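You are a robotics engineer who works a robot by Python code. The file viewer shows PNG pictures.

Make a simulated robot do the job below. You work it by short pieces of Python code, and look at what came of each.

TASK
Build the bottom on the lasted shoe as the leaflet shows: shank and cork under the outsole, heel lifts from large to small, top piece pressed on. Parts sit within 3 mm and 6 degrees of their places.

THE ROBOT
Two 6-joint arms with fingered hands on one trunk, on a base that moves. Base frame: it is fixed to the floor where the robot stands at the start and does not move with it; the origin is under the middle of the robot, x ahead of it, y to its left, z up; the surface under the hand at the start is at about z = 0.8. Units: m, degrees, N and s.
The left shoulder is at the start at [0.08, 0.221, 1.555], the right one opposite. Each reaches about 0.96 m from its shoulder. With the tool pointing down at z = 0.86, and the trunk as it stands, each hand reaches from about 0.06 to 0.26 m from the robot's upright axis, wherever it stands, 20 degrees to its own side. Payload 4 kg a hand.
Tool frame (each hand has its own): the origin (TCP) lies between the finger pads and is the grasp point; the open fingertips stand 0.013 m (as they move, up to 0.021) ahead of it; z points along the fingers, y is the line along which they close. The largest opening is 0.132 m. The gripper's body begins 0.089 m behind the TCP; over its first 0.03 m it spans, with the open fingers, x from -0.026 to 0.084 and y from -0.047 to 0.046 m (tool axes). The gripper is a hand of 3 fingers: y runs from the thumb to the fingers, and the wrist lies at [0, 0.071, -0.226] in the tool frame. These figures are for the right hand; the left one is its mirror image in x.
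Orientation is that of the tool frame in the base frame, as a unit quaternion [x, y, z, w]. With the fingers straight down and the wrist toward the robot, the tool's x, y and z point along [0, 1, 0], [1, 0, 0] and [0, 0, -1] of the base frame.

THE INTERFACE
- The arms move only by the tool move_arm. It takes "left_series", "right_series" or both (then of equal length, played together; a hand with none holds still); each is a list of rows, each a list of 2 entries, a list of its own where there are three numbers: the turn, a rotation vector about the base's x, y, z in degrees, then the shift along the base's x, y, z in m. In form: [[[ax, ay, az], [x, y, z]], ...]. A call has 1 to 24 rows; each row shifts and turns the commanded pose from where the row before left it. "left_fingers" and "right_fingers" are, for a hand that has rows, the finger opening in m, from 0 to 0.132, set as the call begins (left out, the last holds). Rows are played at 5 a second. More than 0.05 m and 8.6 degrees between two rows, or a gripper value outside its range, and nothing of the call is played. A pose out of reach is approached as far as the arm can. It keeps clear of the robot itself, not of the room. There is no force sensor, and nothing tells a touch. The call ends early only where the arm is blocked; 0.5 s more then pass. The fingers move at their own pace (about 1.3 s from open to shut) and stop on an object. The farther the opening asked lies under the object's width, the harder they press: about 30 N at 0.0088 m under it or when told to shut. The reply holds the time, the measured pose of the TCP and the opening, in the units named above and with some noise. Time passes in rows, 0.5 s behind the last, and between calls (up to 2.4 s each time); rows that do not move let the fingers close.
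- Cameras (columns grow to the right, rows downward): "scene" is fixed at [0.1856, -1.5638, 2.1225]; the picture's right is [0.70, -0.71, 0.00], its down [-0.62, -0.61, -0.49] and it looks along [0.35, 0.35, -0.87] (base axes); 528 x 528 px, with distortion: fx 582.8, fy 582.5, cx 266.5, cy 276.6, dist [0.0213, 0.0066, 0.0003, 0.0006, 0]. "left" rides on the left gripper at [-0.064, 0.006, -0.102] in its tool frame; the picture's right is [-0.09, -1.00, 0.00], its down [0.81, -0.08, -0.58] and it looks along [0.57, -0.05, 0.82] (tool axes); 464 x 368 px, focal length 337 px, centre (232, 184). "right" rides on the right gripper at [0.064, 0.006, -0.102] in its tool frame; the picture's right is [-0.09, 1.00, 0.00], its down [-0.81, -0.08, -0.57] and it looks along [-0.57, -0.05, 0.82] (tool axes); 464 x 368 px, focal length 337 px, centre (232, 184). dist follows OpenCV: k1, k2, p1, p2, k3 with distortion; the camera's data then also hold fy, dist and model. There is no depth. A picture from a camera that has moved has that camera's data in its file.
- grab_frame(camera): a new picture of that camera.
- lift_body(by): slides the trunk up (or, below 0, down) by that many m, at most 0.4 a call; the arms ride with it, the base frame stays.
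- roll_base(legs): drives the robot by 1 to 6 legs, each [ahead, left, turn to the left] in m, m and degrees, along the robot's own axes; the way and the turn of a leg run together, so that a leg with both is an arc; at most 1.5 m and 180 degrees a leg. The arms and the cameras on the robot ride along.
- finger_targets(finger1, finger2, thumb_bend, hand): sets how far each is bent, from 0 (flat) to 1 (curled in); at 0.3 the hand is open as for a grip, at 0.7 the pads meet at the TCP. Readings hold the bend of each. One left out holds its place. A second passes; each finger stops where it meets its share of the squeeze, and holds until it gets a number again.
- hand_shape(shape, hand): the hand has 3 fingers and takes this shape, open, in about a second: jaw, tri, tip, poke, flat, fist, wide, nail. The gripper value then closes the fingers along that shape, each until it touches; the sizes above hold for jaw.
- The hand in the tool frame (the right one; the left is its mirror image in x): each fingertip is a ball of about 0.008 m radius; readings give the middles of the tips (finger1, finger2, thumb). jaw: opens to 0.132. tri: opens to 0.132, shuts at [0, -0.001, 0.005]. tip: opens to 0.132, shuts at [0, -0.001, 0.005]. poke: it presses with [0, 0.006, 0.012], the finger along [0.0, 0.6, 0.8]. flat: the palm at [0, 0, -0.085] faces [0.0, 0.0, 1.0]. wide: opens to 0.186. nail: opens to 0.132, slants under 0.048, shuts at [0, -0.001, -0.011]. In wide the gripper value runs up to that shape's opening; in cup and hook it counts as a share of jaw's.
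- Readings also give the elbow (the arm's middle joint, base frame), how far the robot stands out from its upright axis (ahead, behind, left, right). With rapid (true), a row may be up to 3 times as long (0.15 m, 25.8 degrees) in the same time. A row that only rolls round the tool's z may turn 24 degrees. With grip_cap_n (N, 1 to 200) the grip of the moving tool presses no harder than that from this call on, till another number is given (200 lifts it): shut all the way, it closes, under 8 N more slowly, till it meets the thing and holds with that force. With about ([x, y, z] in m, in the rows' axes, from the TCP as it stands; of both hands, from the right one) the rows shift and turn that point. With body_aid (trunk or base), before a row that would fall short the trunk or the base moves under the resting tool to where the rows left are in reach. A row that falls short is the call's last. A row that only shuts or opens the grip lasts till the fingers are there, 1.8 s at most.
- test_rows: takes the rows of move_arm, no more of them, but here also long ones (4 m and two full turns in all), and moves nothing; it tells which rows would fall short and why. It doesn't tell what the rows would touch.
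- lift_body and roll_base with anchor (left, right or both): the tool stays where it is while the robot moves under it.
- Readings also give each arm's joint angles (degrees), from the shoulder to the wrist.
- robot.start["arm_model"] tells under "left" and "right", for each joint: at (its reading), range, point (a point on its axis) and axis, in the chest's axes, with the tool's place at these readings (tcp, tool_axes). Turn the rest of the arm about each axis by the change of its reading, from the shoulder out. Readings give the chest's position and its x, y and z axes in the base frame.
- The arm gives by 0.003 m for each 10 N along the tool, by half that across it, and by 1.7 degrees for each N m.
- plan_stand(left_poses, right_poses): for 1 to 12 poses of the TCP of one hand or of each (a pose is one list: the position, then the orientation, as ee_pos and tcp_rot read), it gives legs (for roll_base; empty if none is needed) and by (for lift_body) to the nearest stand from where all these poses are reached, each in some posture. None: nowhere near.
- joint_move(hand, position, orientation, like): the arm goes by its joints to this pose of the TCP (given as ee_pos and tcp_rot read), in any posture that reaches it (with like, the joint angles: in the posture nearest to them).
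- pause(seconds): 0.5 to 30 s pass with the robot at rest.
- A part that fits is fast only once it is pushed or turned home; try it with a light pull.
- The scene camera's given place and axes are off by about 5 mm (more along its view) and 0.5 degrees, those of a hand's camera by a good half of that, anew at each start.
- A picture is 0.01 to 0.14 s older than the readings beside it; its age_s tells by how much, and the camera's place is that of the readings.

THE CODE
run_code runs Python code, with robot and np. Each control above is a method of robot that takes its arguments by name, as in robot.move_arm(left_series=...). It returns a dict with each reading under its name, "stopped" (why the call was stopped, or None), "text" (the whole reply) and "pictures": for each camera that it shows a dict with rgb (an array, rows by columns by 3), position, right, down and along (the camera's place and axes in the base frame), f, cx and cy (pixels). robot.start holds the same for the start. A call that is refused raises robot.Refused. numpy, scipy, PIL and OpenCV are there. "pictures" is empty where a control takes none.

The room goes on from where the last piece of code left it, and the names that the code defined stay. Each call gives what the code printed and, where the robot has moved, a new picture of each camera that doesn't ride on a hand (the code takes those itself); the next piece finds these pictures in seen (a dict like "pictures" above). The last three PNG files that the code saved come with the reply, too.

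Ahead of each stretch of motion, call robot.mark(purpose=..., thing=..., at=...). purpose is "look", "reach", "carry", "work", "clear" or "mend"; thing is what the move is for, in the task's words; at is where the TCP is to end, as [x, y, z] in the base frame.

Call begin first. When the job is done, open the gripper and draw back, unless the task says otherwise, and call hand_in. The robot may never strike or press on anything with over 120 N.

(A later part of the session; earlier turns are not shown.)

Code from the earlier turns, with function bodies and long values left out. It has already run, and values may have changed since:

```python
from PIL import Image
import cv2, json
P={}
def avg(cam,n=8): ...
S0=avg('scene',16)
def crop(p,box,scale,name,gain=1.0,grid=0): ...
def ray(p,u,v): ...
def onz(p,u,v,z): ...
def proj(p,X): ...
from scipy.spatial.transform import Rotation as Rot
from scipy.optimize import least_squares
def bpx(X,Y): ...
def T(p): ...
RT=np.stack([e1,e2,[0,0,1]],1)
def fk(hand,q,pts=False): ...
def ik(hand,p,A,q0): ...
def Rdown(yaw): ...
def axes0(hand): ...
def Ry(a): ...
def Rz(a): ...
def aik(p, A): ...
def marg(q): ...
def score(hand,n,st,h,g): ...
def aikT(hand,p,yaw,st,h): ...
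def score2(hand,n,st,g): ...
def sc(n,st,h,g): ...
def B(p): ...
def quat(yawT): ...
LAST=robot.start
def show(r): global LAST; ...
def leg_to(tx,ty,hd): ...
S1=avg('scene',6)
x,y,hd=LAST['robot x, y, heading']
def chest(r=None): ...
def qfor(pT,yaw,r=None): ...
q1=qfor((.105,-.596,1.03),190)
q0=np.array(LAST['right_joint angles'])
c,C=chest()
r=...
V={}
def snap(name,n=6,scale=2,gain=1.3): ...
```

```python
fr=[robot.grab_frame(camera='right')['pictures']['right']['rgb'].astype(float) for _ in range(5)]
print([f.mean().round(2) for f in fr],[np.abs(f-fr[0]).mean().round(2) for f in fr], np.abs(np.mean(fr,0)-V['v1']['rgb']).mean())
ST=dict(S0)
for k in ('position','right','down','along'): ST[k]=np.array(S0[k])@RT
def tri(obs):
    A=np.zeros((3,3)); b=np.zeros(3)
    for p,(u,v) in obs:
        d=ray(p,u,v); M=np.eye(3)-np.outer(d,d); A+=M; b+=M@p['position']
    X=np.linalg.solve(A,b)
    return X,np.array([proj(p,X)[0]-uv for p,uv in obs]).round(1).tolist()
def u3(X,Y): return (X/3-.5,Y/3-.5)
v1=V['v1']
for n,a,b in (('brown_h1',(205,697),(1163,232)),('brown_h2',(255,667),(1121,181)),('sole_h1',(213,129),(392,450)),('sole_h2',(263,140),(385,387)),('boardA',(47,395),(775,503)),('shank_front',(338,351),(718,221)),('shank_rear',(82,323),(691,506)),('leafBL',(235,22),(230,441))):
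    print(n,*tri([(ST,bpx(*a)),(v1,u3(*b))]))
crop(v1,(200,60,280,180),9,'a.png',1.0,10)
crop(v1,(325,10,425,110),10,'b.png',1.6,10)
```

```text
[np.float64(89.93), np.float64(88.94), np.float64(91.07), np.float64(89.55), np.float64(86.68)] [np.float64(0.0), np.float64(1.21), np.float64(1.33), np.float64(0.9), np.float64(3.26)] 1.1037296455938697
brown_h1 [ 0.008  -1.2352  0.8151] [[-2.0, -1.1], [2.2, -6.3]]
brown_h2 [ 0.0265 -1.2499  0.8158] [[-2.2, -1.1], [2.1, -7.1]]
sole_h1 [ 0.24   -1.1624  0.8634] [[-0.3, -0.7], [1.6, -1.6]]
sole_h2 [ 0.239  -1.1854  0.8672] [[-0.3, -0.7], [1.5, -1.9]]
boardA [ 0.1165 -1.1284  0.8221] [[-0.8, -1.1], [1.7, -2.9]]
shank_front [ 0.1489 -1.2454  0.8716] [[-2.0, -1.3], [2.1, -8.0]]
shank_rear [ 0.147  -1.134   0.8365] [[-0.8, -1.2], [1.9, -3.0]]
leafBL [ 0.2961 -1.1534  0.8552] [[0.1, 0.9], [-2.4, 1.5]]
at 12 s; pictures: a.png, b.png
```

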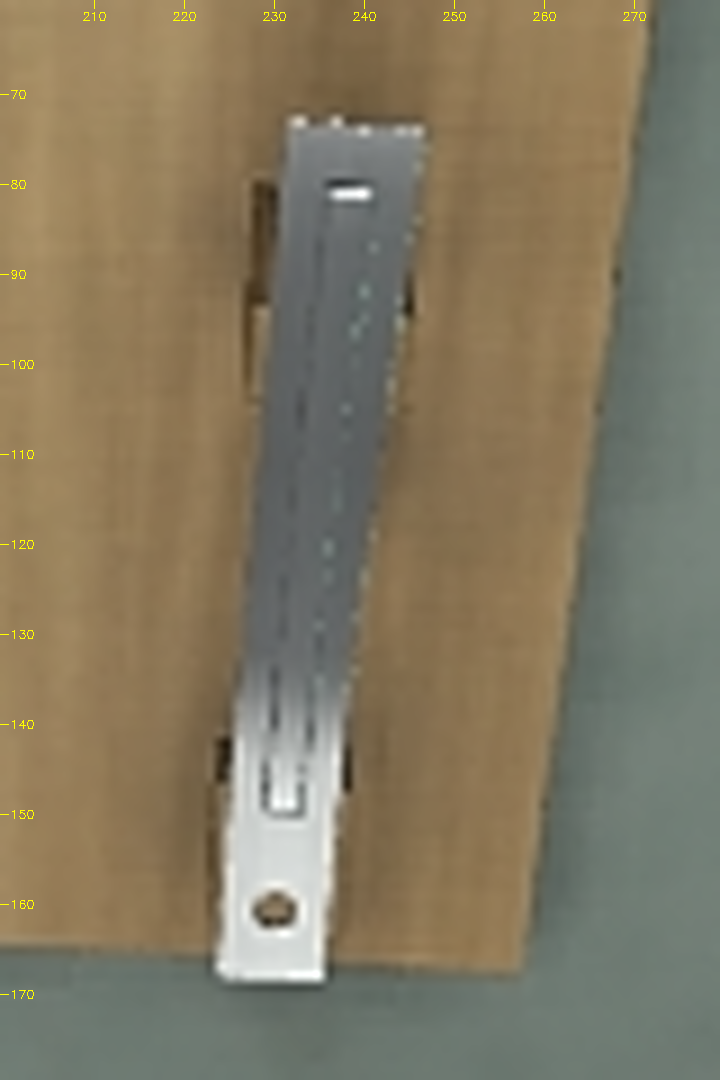

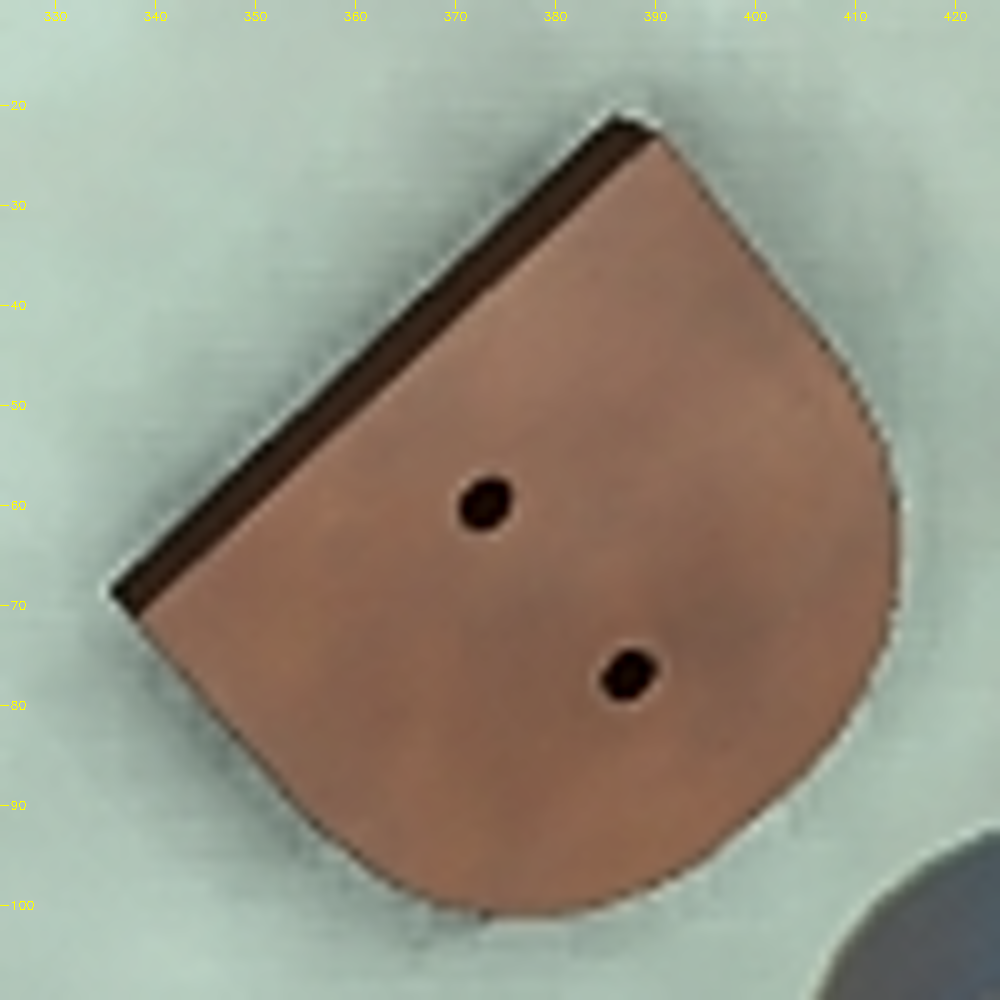

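```python
def pose(r=None):
    r=r or LAST
    return T(r['right_ee_pos']),RT.T@Rot.from_quat(r['right_tcp_rot']).as_matrix()
from scipy.spatial.transform import Slerp
from scipy.interpolate import PchipInterpolator
def path_rows(p0,A0_,wps,step=.035,astep=7.,ease=True):
    # wps: list of (pos, A); smooth curve through them, rows in base axes
    Ps=np.array([p0]+[np.array(w[0],float) for w in wps]); As=[A0_]+[w[1] for w in wps]
    rv=[np.zeros(3)]
    for a,b in zip(As[:-1],As[1:]): rv.append(Rot.from_matrix(b@a.T).as_rotvec(degrees=True))
    seg=[max(np.linalg.norm(Ps[i+1]-Ps[i])/step,np.linalg.norm(rv[i+1])/astep,1e-3) for i in range(len(wps))]
    s=np.r_[0,np.cumsum(seg)]; f=PchipInterpolator(s,Ps); sl=Slerp(s,Rot.from_matrix(As))
    n=int(np.ceil(s[-1]))+(1 if ease and s[-1]>1.5 else 0)
    while True:
        w=np.ones(n)
        if ease and n>=3: w[0]=.6; w[-1]=.45
        t=np.r_[0,np.cumsum(w)]/w.sum()*s[-1]; t[-1]=s[-1]
        PP=f(t); RR=sl(t)
        rows=[[(RT@(RR[i+1]*RR[i].inv()).as_rotvec(degrees=True)).tolist(),(RT@(PP[i+1]-PP[i])).tolist()] for i in range(n)]
        if max(np.linalg.norm(x[1]) for x in rows)<.0495 and max(np.linalg.norm(x[0]) for x in rows)<8.5: break
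        n+=1
    return rows,PP,RR
def check(PP,RR):
    c,C=chest(); out=[]
    for p,R_ in zip(PP,RR.as_matrix()):
        q=aik(C.T@(B(p)-c),C.T@RT@R_); out.append(round(float(marg(q)))*1)
    return out
def go(wps,fingers=None,step=.035,astep=7.,dry=False,start=None,**kw):
    p0,A0_=start or pose()
    wps=[(w[0],Rdown(w[1]) if np.isscalar(w[1]) else w[1]) for w in wps]
    rows,PP,RR=path_rows(p0,A0_,wps,step,astep)
    print(len(rows),'rows; margins',check(PP,RR))
    if dry: return rows,PP
    if fingers is not None: kw['right_fingers']=fingers
    for i in range(0,len(rows),24):
        r=robot.move_arm(right_series=rows[i:i+24],**kw); show(r)
        if r['stopped']: print(r['text'][:400]); break
    return r
def avg(cam,n=8):
    ps=[robot.grab_frame(camera=cam)['pictures'][cam] for _ in range(n)]
    p=dict(ps[-1]); a=np.array([q['rgb'].astype(float) for q in ps[1:]]); p['rgb']=a.mean(0)
    return p
snap('v1',8)
r=go([((.153,-1.222,.94),187)],fingers=.045)
print(r['right_fingertips'],r['right_bend'])
p=snap('v2',8,scale=3)
```

```text
4 rows; margins [24, 24, 23, 22, 22]
t 13.0 stopped None | base T [-0.4002 -0.9579] 25.1 | tcp T [ 0.1521 -1.2205  0.9416] yaw 187.03 z [-0.0033 -0.0023 -1.    ] | w 0.0551 | q [43.4, -8.1, 0.0, 102.8, 18.7, -59.0, 149.9] chest 1.5556
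[[0.012, 0.0358, 0.0049], [-0.0125, 0.0357, 0.005], [-0.0001, -0.0368, 0.0041]] [0.53, 0.53, 0.53]
at 13 s; pictures: scene, v1.png, v2.png
```

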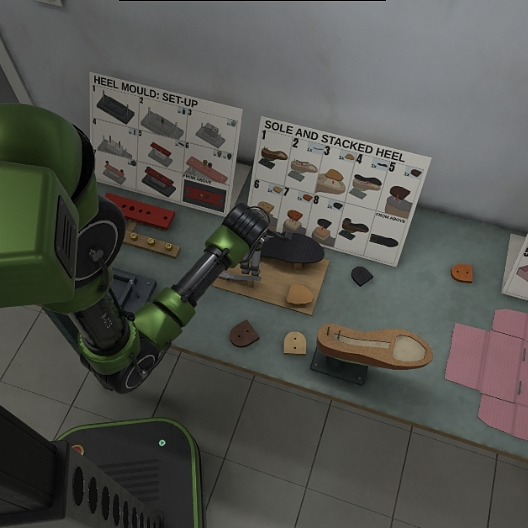

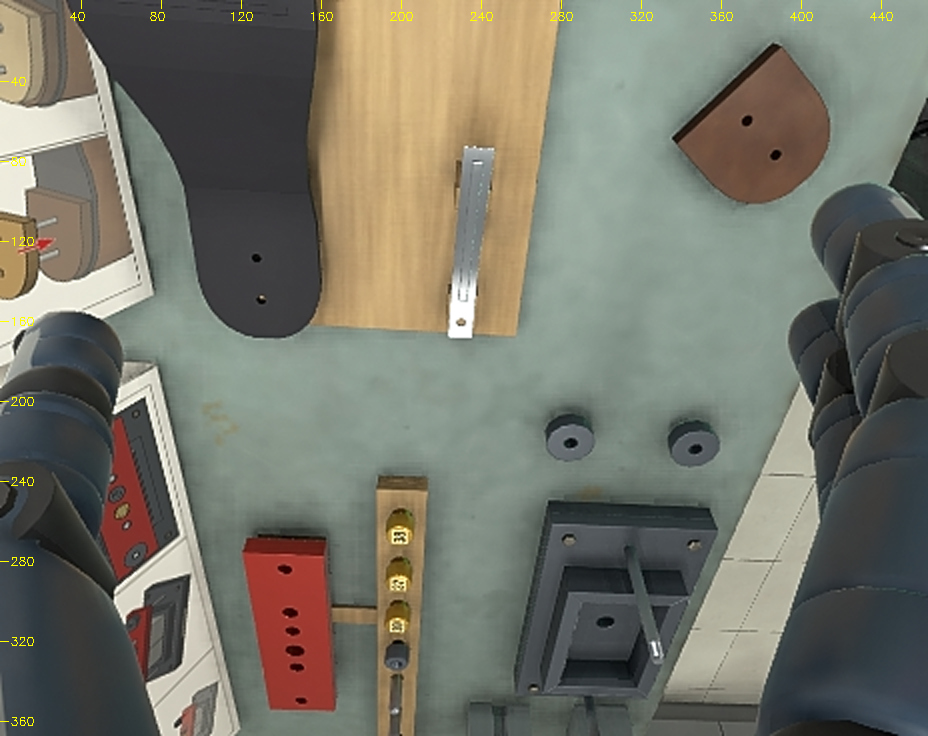

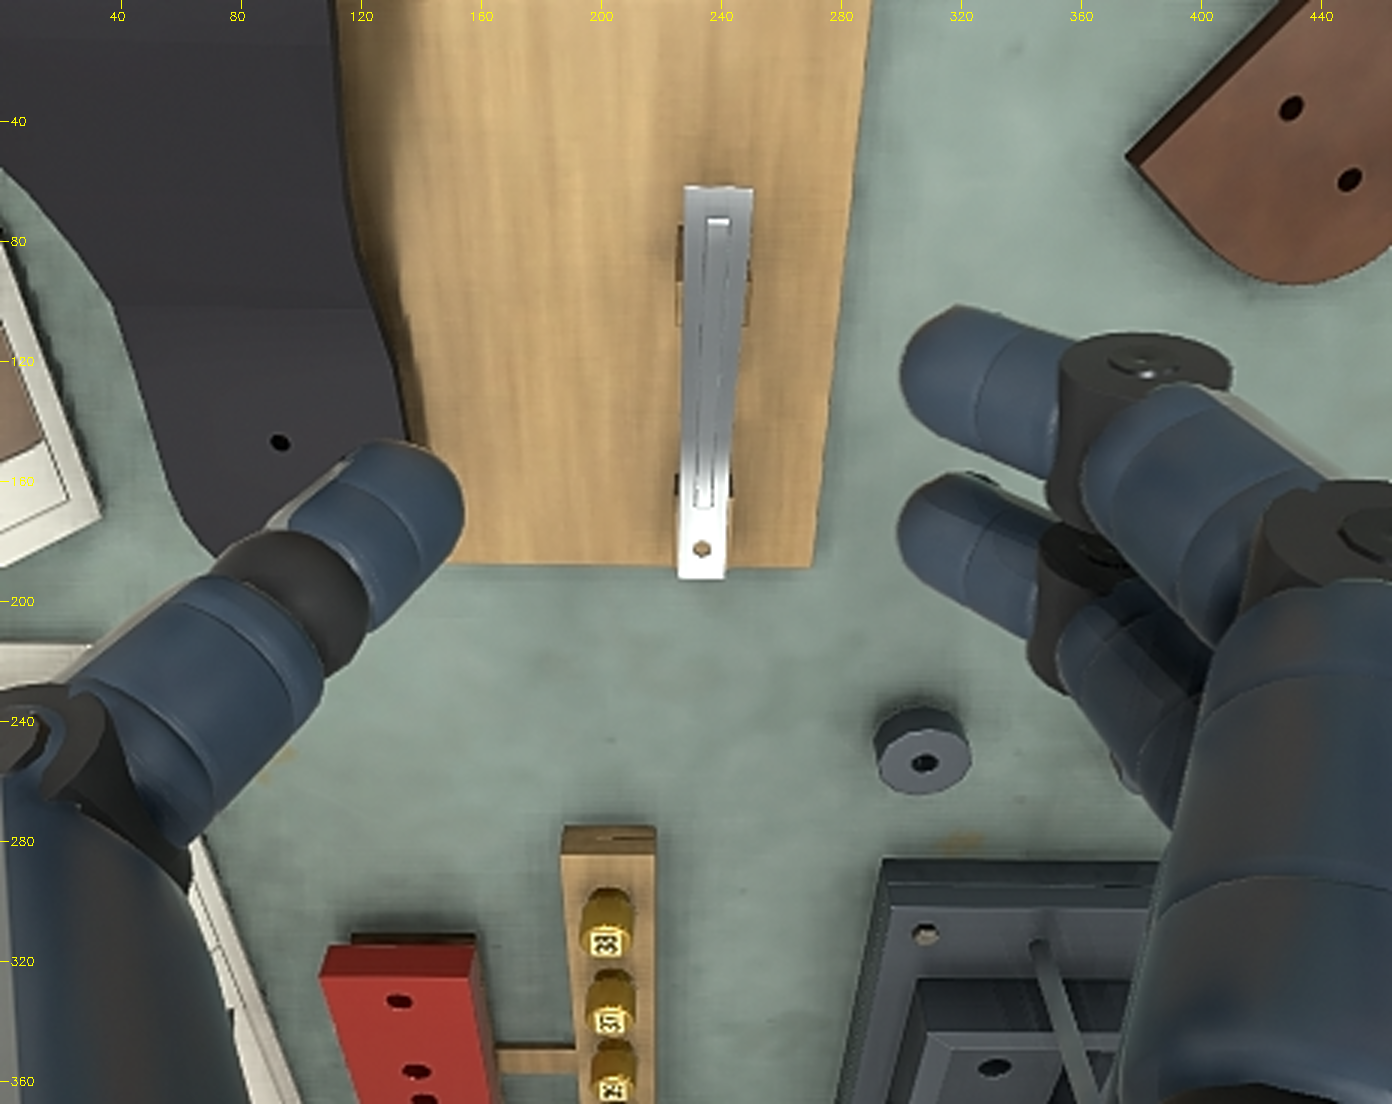

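```python
g=robot.grab_frame(camera='right'); print({k:v for k,v in g['pictures']['right'].items() if k!='rgb'})
old=V['v2']; print(old['position'],old['along'])
p=snap('v2b',8,scale=3); print(p['position'],p['along'])
# nominal camera in tool frame from every reading
for k in ('v1','v2','v2b'):
    P_,A_=pose(V[k]['r']); print(k,A_.T@(V[k]['position']-P_),A_.T@V[k]['right'],A_.T@V[k]['down'],A_.T@V[k]['along'])
s=robot.start; P_=np.array(s['right_ee_pos']); A_=Rot.from_quat(s['right_tcp_rot']).as_matrix(); q=P['right']
print(A_.T@(q['position']-P_),A_.T@q['right'],A_.T@q['down'],A_.T@q['along'])
print(LAST['text'])
```

```text
{'position': array([ 0.6999, -1.0866,  1.0437]), 'right': array([-0.8856, -0.4642,  0.0039]), 'down': array([-0.3782,  0.7262,  0.5741]), 'along': array([-0.2694,  0.507 , -0.8187]), 'f': 337.4, 'cx': 232.0, 'cy': 184.0, 'age_s': 0.137}
[ 0.1527 -1.2834  1.0437] [-0.0199  0.5738 -0.8187]
[ 0.1527 -1.2834  1.0437] [-0.0199  0.5738 -0.8187]
v1 [ 0.065   0.0056 -0.1022] [-0.0911  0.9959 -0.0012] [-0.8143 -0.0753 -0.5756] [-0.5732 -0.0515  0.8177]
v2 [ 0.0628  0.0074 -0.102 ] [-0.0935  0.9955 -0.0006] [-0.8139 -0.0767 -0.5759] [-0.5735 -0.0533  0.8174]
v2b [ 0.0628  0.0074 -0.102 ] [-0.0935  0.9955 -0.0006] [-0.8139 -0.0767 -0.5759] [-0.5735 -0.0533  0.8174]
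[ 0.066   0.0057 -0.101 ] [-0.0917  0.9958 -0.0026] [-0.813  -0.0763 -0.5773] [-0.575  -0.0508  0.8165]
clock: 13.0
left_ee_pos: [0.1254, -0.6083, 0.9447]
left_tcp_rot: [0.325, 0.913, 0.232, 0.083]
left_grip_width: 0.132
left_shape: jaw
left_bend: [0.3, 0.3, 0.3]
left_fingertips: [[-0.0116, 0.0743, 0.005], [0.0128, 0.0741, 0.0047], [-0.0006, -0.0752, 0.0036]]
left_joint angles: [-0.1, -21.3, 0.0, 115.1, -0.1, -105.1, 0.1]
left_elbow: [-0.1208, -0.9126, 1.1926]
right_ee_pos: [0.6717, -1.0303, 0.9416]
right_tcp_rot: [0.879, -0.477, 0.0, 0.002]
right_grip_width: 0.0551
right_shape: jaw
right_bend: [0.53, 0.53, 0.53]
right_fingertips: [[0.012, 0.0358, 0.0049], [-0.0125, 0.0357, 0.005], [-0.0001, -0.0368, 0.0041]]
right_joint angles: [43.4, -8.1, 0.0, 102.8, 18.7, -59.0, 149.9]
right_elbow: [0.2696, -1.1124, 1.1805]
right joints allow a turn about the tool's z of: [10.0, -90.0]
trunk travel left (down, up): [-0.808, 0.032]
robot x, y, heading: [0.0602, -1.0364, 51.1]
stands out: [0.459, 0.29, 0.292, 0.555]
chest position: [0.0642, -1.0347, 1.5556]
chest axes: [[0.6308, 0.7759, -0.0009], [-0.7759, 0.6308, 0.0006], [0.001, 0.0003, 1.0]]
at 13 s; pictures: v2b.png
```

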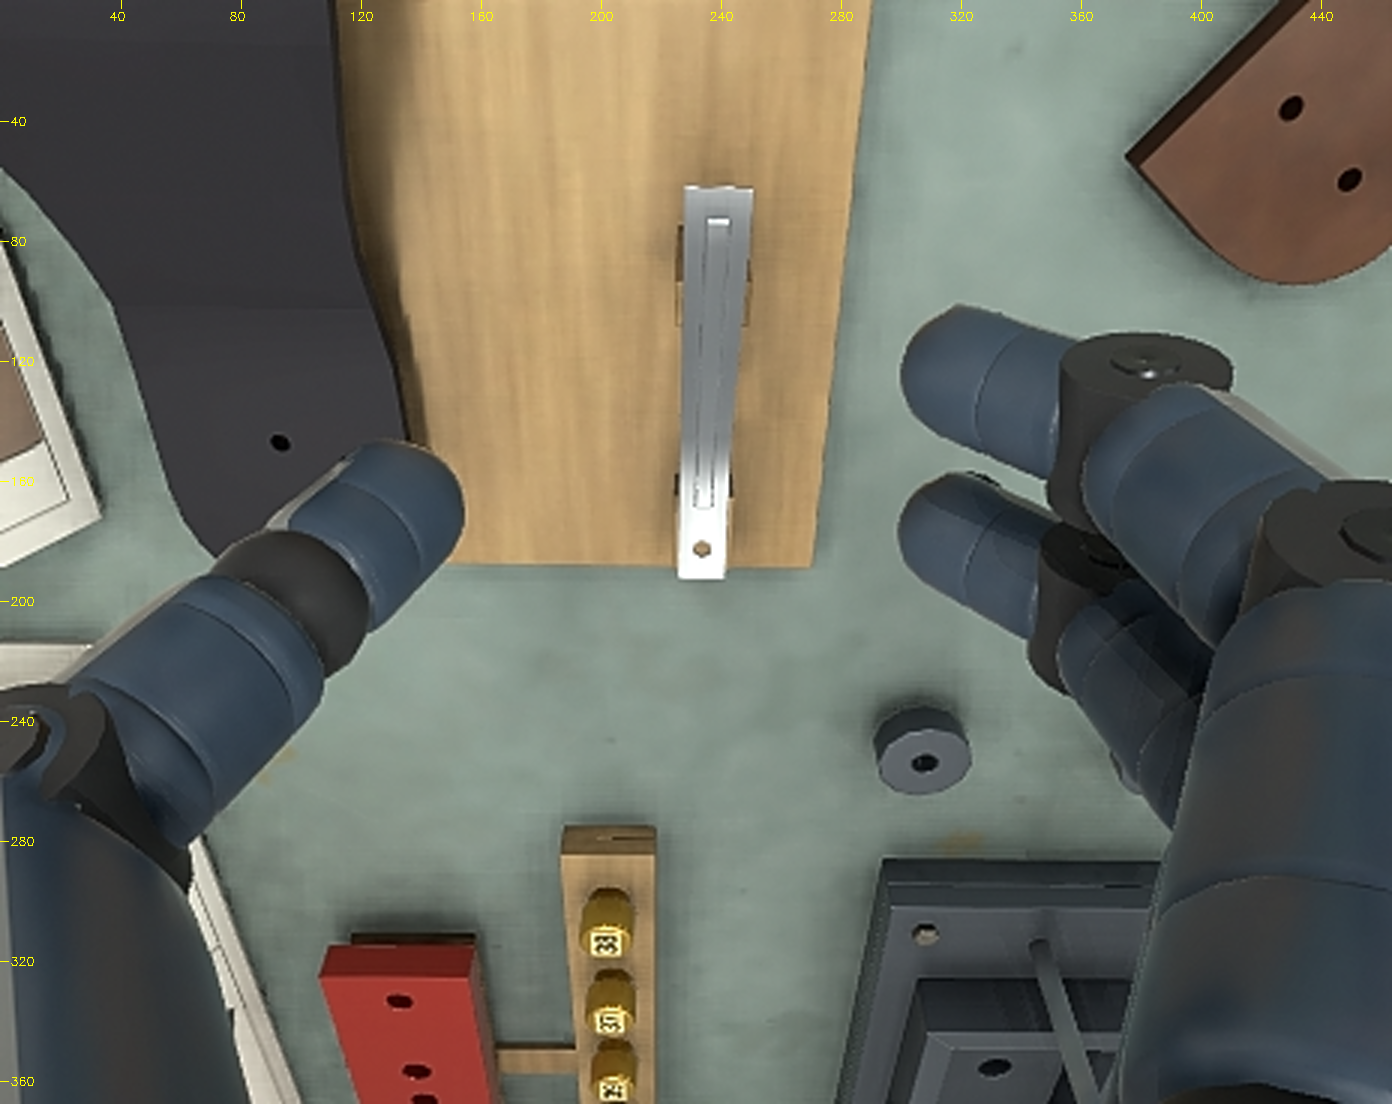

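```python
open('vis.py','w').write('''
import numpy as np, cv2
from scipy.optimize import least_squares
from scipy.spatial.transform import Rotation as Rot
from scipy import ndimage as ndi
def gray(p):
    if 'g' not in p: p['g']=cv2.GaussianBlur(np.log(p['rgb'].mean(2)+12).astype(np.float32),(0,0),.7)
    return p['g']
def Rc(p): return np.stack([p['right'],p['down'],p['along']],1)
def rays(p,uv):
    uv=np.asarray(uv,float)
    return np.concatenate([(uv-[p['cx'],p['cy']])/p['f'],np.ones(uv.shape[:-1]+(1,))],-1)@Rc(p).T
def prj(p,X):
    Y=(X-p['position'])@Rc(p)
    return Y[...,:2]/Y[...,2:]*p['f']+[p['cx'],p['cy']]
def samp(g,uv,order=1): return ndi.map_coordinates(g,[uv[...,1],uv[...,0]],order=order,mode='nearest')
def nrm(a):
    a=a-a.mean(-1,keepdims=True); return a/(np.linalg.norm(a,axis=-1,keepdims=True)+1e-9)
def match(a,b,uv,zs,h=6,rad=2.5):
    o=np.mgrid[-h:h+1,-h:h+1].reshape(2,-1).T[:,::-1]*1.; c=len(o)//2
    ga,gb=gray(a),gray(b); t=nrm(samp(ga,uv+o)); d=rays(a,uv+o)
    X=a['position']+d[None]*((zs[:,None]-a['position'][2])/d[None,:,2])[...,None]
    U=prj(b,X); ok=(U.min((1,2))>1)&(U[...,0].max(1)<462)&(U[...,1].max(1)<366)
    if 'mask' in b: ok&=samp(b['mask'].astype(np.float32),U,0).min(1)>.5
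    if not ok.any(): return None
    U=U[ok]; s=nrm(samp(gb,U))@t; U=U[s.argmax()]
    if s.max()<.55: return None
    f=lambda x: nrm(samp(gb,U+x))-t
    r=least_squares(f,[0.,0.],diff_step=None,x_scale=1,jac=lambda x:np.stack([(f(x+e)-f(x-e))/.6 for e in np.eye(2)*.3],1),max_nfev=15)
    if np.linalg.norm(r.x)>rad: return None
    H=r.jac.T@r.jac; w=np.linalg.eigvalsh(H)
    return U[c]+r.x,1-r.cost,zs[ok][s.argmax()],w[0]/w[1]
def corners(p,n=150,q=.002,md=9):
    m=p.get('mask',np.ones((368,464),bool)).astype(np.uint8); m=cv2.erode(m,np.ones((17,17),np.uint8),borderValue=0,borderType=cv2.BORDER_CONSTANT)
    c=cv2.goodFeaturesToTrack(gray(p),n,q,md,mask=m,blockSize=7)
    return c[:,0].astype(float)
''')
import importlib,sys; sys.path.insert(0,'.'); import vis; importlib.reload(vis)
def setmask(p,polys):
    m=np.ones((368,464),np.uint8)
    for P_ in polys: cv2.fillPoly(m,[np.array(P_,np.int32)],0)
    p['mask']=m>0
OPENM=[[(0,150),(65,150),(65,260),(80,368),(0,368)],[(464,85),(400,85),(390,170),(375,368),(464,368)]]
MIDM=[[(0,215),(115,140),(160,145),(160,185),(70,290),(80,368),(0,368)],[(464,150),(410,105),(295,95),(295,195),(385,280),(368,368),(464,368)]]
setmask(V['v1'],OPENM); setmask(V['v2b'],MIDM); V['v2']=V.pop('v2b')
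v1,v2=V['v1'],V['v2']
ms=[]
for uv in vis.corners(v1):
    m=vis.match(v1,v2,uv,np.arange(.78,.92,.001))
    if m and m[1]>.93 and m[3]>.1:
        X,e=tri([(v1,uv),(v2,m[0])]); ms.append((uv,m[0])); print(uv,m[0].round(1),round(m[1],3),X,e)
```

```text
[285. 221.] [307.8 253.9] 0.996 [ 0.0754 -1.0524  0.8248] [[0.5, -0.2], [-0.7, 0.2]]
[142. 284.] [132.7 333.2] 0.991 [ 0.2561 -0.9191  0.8247] [[0.7, 0.4], [-0.9, -0.4]]
[145. 306.] [138.9 356.8] 0.995 [ 0.2552 -0.8693  0.8258] [[0.7, 0.3], [-0.8, -0.4]]
[304. 310.] [333.3 354.7] 0.985 [ 0.0158 -0.8758  0.8244] [[0.5, -0.1], [-0.6, 0.2]]
[314. 294.] [347.4 341. ] 0.993 [ 0.0201 -0.9443  0.8464] [[0.5, -0.2], [-0.7, 0.2]]
[275. 252.] [295.3 288.1] 0.994 [ 0.0736 -0.9769  0.8045] [[0.6, -0.1], [-0.7, 0.1]]
[203. 289.] [208.  337.1] 0.952 [ 0.1697 -0.9227  0.8307] [[0.8, 0.2], [-1.0, -0.2]]
[283. 269.] [306.8 310.5] 0.956 [ 0.0639 -0.9691  0.8272] [[0.6, -0.1], [-0.8, 0.2]]
[323. 283.] [357.2 324.3] 0.991 [ 0.0022 -0.9416  0.825 ] [[0.5, -0.2], [-0.6, 0.3]]
[275. 217.] [294.7 249.4] 0.982 [ 0.088  -1.0566  0.8234] [[0.6, -0.1], [-0.7, 0.2]]
[325. 295.] [361.3 341.7] 0.996 [ 0.0047 -0.9431  0.8463] [[0.5, -0.2], [-0.6, 0.2]]
[286. 298.] [311.6 346.3] 0.994 [ 0.0559 -0.9314  0.8454] [[0.5, -0.1], [-0.6, 0.1]]
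[284. 285.] [308.3 328. ] 0.991 [ 0.056  -0.9326  0.8247] [[0.6, -0.1], [-0.8, 0.2]]
[ 74. 147.] [ 30.4 172.2] 0.978 [ 0.3267 -1.1151  0.7906] [[0.2, 0.6], [-0.3, -0.8]]
[165. 301.] [164.1 346.8] 0.937 [ 0.2299 -0.8503  0.8022] [[0.6, 0.3], [-0.8, -0.3]]
[293. 212.] [316.8 241.9] 0.962 [ 0.0665 -1.061   0.8175] [[0.2, -0.1], [-0.2, 0.1]]
[314. 274.] [346.  314.3] 0.977 [ 0.0187 -0.9587  0.8243] [[0.6, -0.2], [-0.7, 0.3]]
[230.  82.] [227.4  77.3] 0.943 [ 0.1529 -1.1868  0.7372] [[-0.0, 0.0], [0.0, -0.1]]
[227.  94.] [224.8  93.5] 0.945 [ 0.1551 -1.165   0.7185] [[-0.0, 0.1], [0.1, -0.1]]
[237.  71.] [235.6  58.6] 0.952 [ 0.1479 -1.2195  0.7996] [[0.6, -0.3], [-0.8, 0.4]]
[185. 313.] [188.2 359.4] 0.942 [ 0.1981 -0.8288  0.8075] [[0.4, 0.1], [-0.5, -0.1]]
[284. 205.] [304.8 233. ] 0.977 [ 0.0773 -1.0656  0.8107] [[0.3, -0.1], [-0.3, 0.1]]
[320. 267.] [353.4 305.9] 0.97 [ 0.0132 -0.9722  0.8231] [[0.5, -0.2], [-0.7, 0.3]]
[191. 250.] [190.5 291.1] 0.987 [ 0.1889 -0.9794  0.8119] [[0.8, 0.3], [-1.0, -0.3]]
at 13 s; pictures: none, as the robot has not moved
```

```python
for i in range(2):
    r=robot.pause(seconds=.5); show(r)
    g=robot.grab_frame(camera='right')['pictures']['right']
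    print(T(g['position']),T(g['along']),T(g['right']),r['right_fingertips'])
p=snap('v2c',8,scale=3); setmask(p,MIDM)
d=[]
for uv,uv2 in ms:
    m=vis.match(V['v2'],p,uv2,np.array([.82]))
    if m: d.append(m[0]-uv2)
print(np.median(d,0),np.std(d,0))
```

```text
t 13.7 stopped None | base T [-0.4003 -0.9579] 25.1 | tcp T [ 0.152  -1.2204  0.9419] yaw 187.03 z [-0.0033 -0.0023 -1.    ] | w 0.0402 | q [43.4, -8.1, 0.0, 102.8, 18.7, -59.0, 149.9] chest 1.5556
[ 0.1527 -1.2834  1.0438] [-0.0198  0.5737 -0.8188] [-0.9995 -0.0292  0.0037] [[0.0121, 0.0276, 0.0042], [-0.0121, 0.0261, 0.0037], [0.0007, -0.0257, 0.0038]]
t 14.2 stopped None | base T [-0.4003 -0.9579] 25.1 | tcp T [ 0.152  -1.2203  0.942 ] yaw 187.03 z [-0.0033 -0.0023 -1.    ] | w 0.0451 | q [43.4, -8.1, 0.0, 102.8, 18.7, -59.0, 149.9] chest 1.5556
[ 0.1527 -1.2834  1.0439] [-0.0198  0.5737 -0.8188] [-0.9995 -0.0293  0.0036] [[0.0119, 0.0296, 0.0041], [-0.0119, 0.031, 0.0047], [-0.0003, -0.0313, 0.004]]
[-0.0755 -0.22  ] [0.1445 0.0832]
at 14 s; pictures: scene, v2c.png
```

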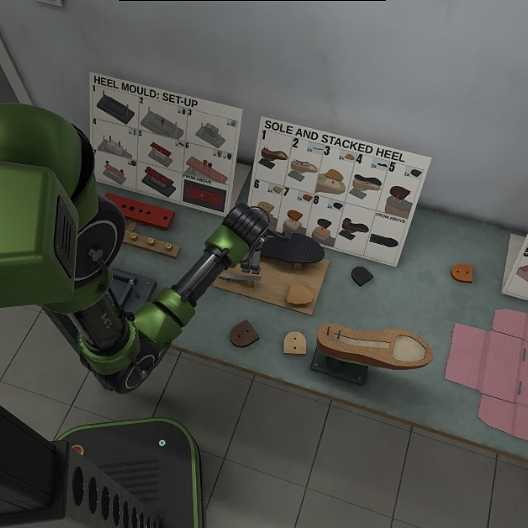

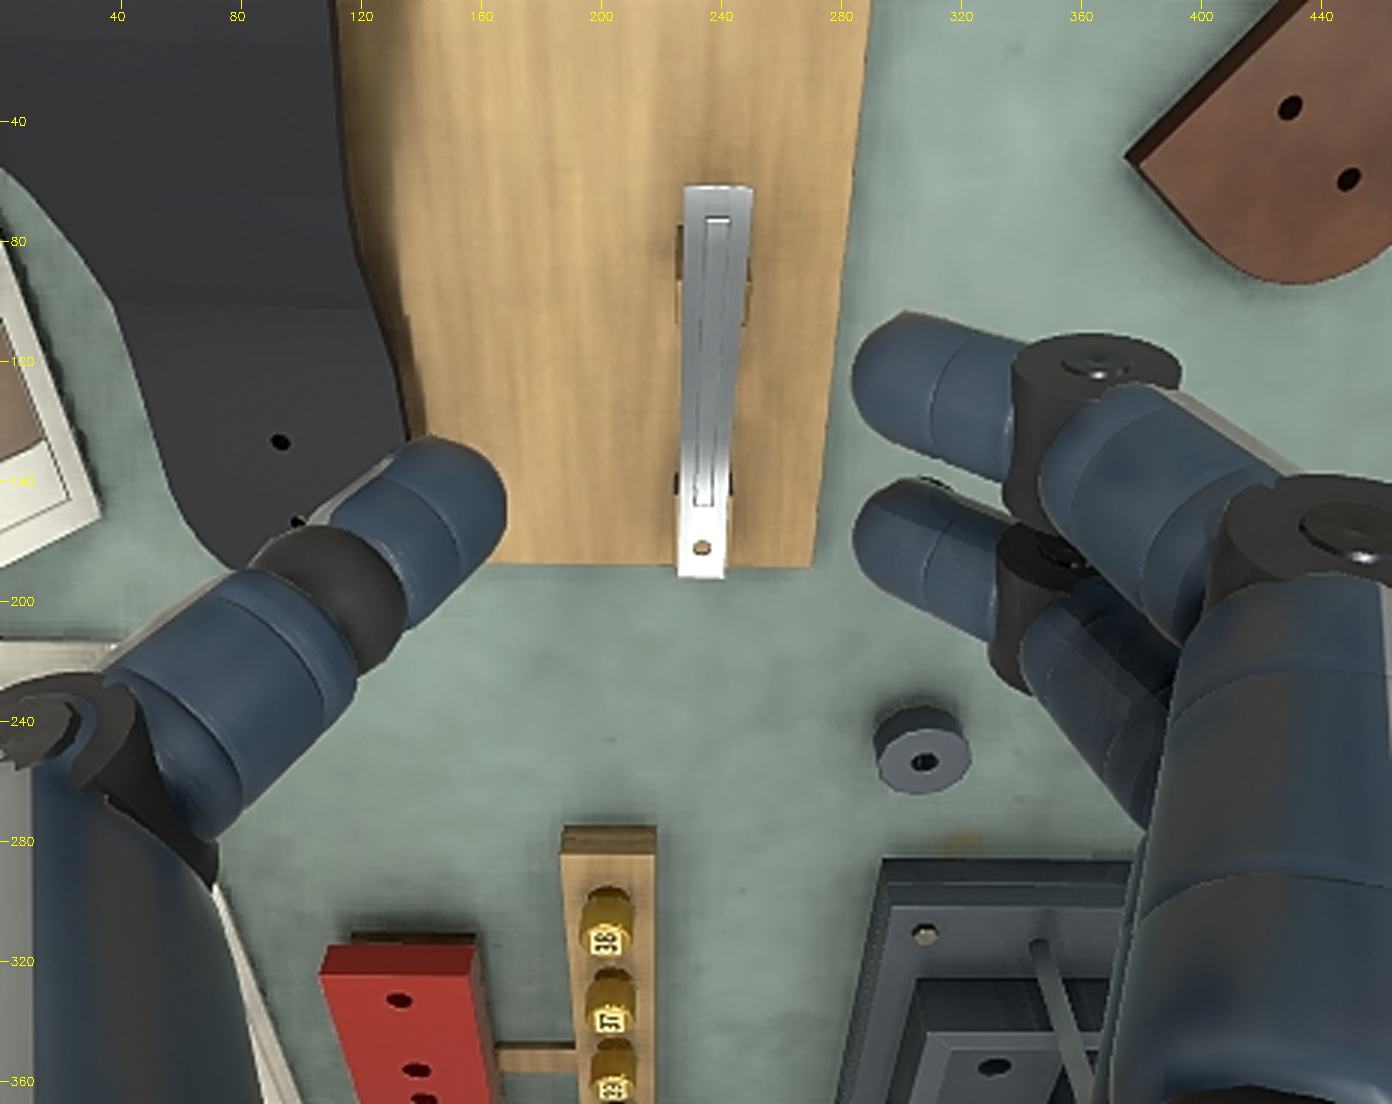

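```python
V['v2']=V.pop('v2c'); v2=V['v2']
MIDM=[[(0,215),(125,140),(172,142),(172,185),(75,290),(95,368),(0,368)],[(464,150),(410,105),(280,95),(280,195),(380,280),(360,368),(464,368)]]
setmask(v2,MIDM)
CAMT=np.array([.064,.006,-.102]); CAMR=np.array([[-.092,.9957,-.0015],[-.8138,-.076,-.576],[-.5738,-.052,.8173]]).T
U_,_,W_=np.linalg.svd(CAMR); CAMR=U_@W_
def src(v,kind):
    r=v['r']
    if kind=='cam':
        U_,_,W_=np.linalg.svd(vis.Rc(v)); return v['position'],U_@W_
    if kind=='tcp': P_,A_=pose(r)
    if kind=='fk':
        c,C=chest(r); P_,A_=fk('right',r['right_joint angles']); P_=T(c+C@P_); A_=RT.T@C@A_
        U_,_,W_=np.linalg.svd(A_); A_=U_@W_
    return P_+A_@CAMT,A_@CAMR
ms=[]
for uv in vis.corners(v1,300,.0005,7):
    m=vis.match(v1,v2,uv,np.arange(.78,.92,.001),rad=3)
    if m and m[1]>.95 and m[3]>.1: ms.append((uv,m[0]))
print(len(ms))
a=np.array([m[0] for m in ms]); b=np.array([m[1] for m in ms])
na=np.c_[(a-[231.5,183.5])/337.4,np.ones(len(a))]; nb=np.c_[(b-[231.5,183.5])/337.4,np.ones(len(a))]
def epi(R_,t):
    n=np.cross(t,nb@R_.T); return (n*na).sum(1)/np.linalg.norm(n[:,:2],axis=1)*337
for kind in ('cam','tcp','fk'):
    (p1,R1),(p2,R2)=src(v1,kind),src(v2,kind); R_=R1.T@R2; t=R1.T@(p2-p1)
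    e=epi(R_,t); print(kind,t*1000,Rot.from_matrix(R_).as_rotvec(degrees=True),'rms',np.sqrt(np.mean(e**2)), p1,p2)
s=least_squares(lambda x: epi(Rot.from_rotvec(x[:3],degrees=True).as_matrix(),np.r_[x[3:],t[2]*1000]),np.r_[Rot.from_matrix(R_).as_rotvec(degrees=True),t[:2]*1000],loss='soft_l1',f_scale=.15)
print(s.x,np.sqrt(np.mean(s.fun**2)),np.median(abs(s.fun)),np.sqrt(np.diag(np.linalg.inv(s.jac.T@s.jac)))*.15)
```

```text
32
cam [  6.7424 -20.942   92.1535] [ 0.3868 -1.6719  2.2913] rms 1.2703670710020059 [ 0.1627 -1.3191  1.1311] [ 0.1527 -1.2834  1.0439]
tcp [  4.8214 -22.3646  90.5855] [ 0.4048 -1.5638  2.2228] rms 0.6727002882933851 [ 0.1621 -1.3182  1.1309] [ 0.1542 -1.2844  1.0441]
fk [  6.9708 -22.0482  89.2818] [ 0.4333 -1.7035  2.33  ] rms 1.3253400615371442 [ 0.1603 -1.3182  1.1318] [ 0.1504 -1.2851  1.0463]
[  0.4523  -1.3288   2.5029   3.1672 -20.8424] 0.26458981125342035 0.14339495386109813 [0.1923 0.1824 0.0937 0.9327 0.9942]
at 14 s; pictures: none, as the robot has not moved
```

```python
def toolcam(ct=None,cr=None):
    ct=CAMT if ct is None else ct; cr=CAMR if cr is None else cr
    return dict(position=ct,right=cr[:,0],down=cr[:,1],along=cr[:,2],f=337.4,cx=231.5,cy=183.5)
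def overlay(p,curves,box,scale,name,gain=1.5,pts=()):
    a=np.clip(255*(np.clip(p['rgb'],0,255)/255*gain)**.85,0,255).astype(np.uint8); x0,y0,x1,y1=box
    im=cv2.resize(a[y0:y1,x0:x1],None,fx=scale,fy=scale,interpolation=cv2.INTER_CUBIC)
    cols=[(255,0,0),(0,255,0),(255,255,0),(0,255,255),(255,0,255)]
    for i,cu in enumerate(curves):
        q=((np.asarray(cu)-[x0,y0]+.5)*scale-.5)*16
        cv2.polylines(im,[q.astype(np.int32)],False,cols[i%5],1,cv2.LINE_AA,4)
    for q in pts:
        q=((np.asarray(q)-[x0,y0]+.5)*scale-.5); cv2.drawMarker(im,(int(round(q[0])),int(round(q[1]))),(255,0,0),cv2.MARKER_CROSS,9,1)
    g=10 if scale>=5 else 20
    for x in range((x0//g+1)*g,x1,g):
        X=int((x-x0+.5)*scale); cv2.line(im,(X,0),(X,8),(255,255,0),1); cv2.putText(im,str(x),(X-12,20),0,.4,(255,255,0),1)
    for y in range((y0//g+1)*g,y1,g):
        Y=int((y-y0+.5)*scale); cv2.line(im,(0,Y),(8,Y),(255,255,0),1); cv2.putText(im,str(y),(10,Y+4),0,.4,(255,255,0),1)
    Image.fromarray(im).save(name)
def sph(cam,c,rad=.008):
    d=np.array(c)-cam['position']; L=np.linalg.norm(d); d/=L; u=np.cross(d,[1,0,0]); u/=np.linalg.norm(u); w=np.cross(d,u); t=np.linspace(0,2*np.pi,60)[:,None]
    return vis.prj(cam,np.array(c)-d*rad*rad/L+rad*np.sqrt(1-(rad/L)**2)*(np.cos(t)*u+np.sin(t)*w))
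tc=toolcam()
overlay(v2,[sph(tc,c) for c in v2['r']['right_fingertips']],(100,85,360,215),5,'a.png',1.8)
overlay(v1,[sph(tc,c) for c in v1['r']['right_fingertips']],(0,70,464,230),3,'b.png',1.8)
```

```text
at 14 s; pictures: a.png, b.png
```

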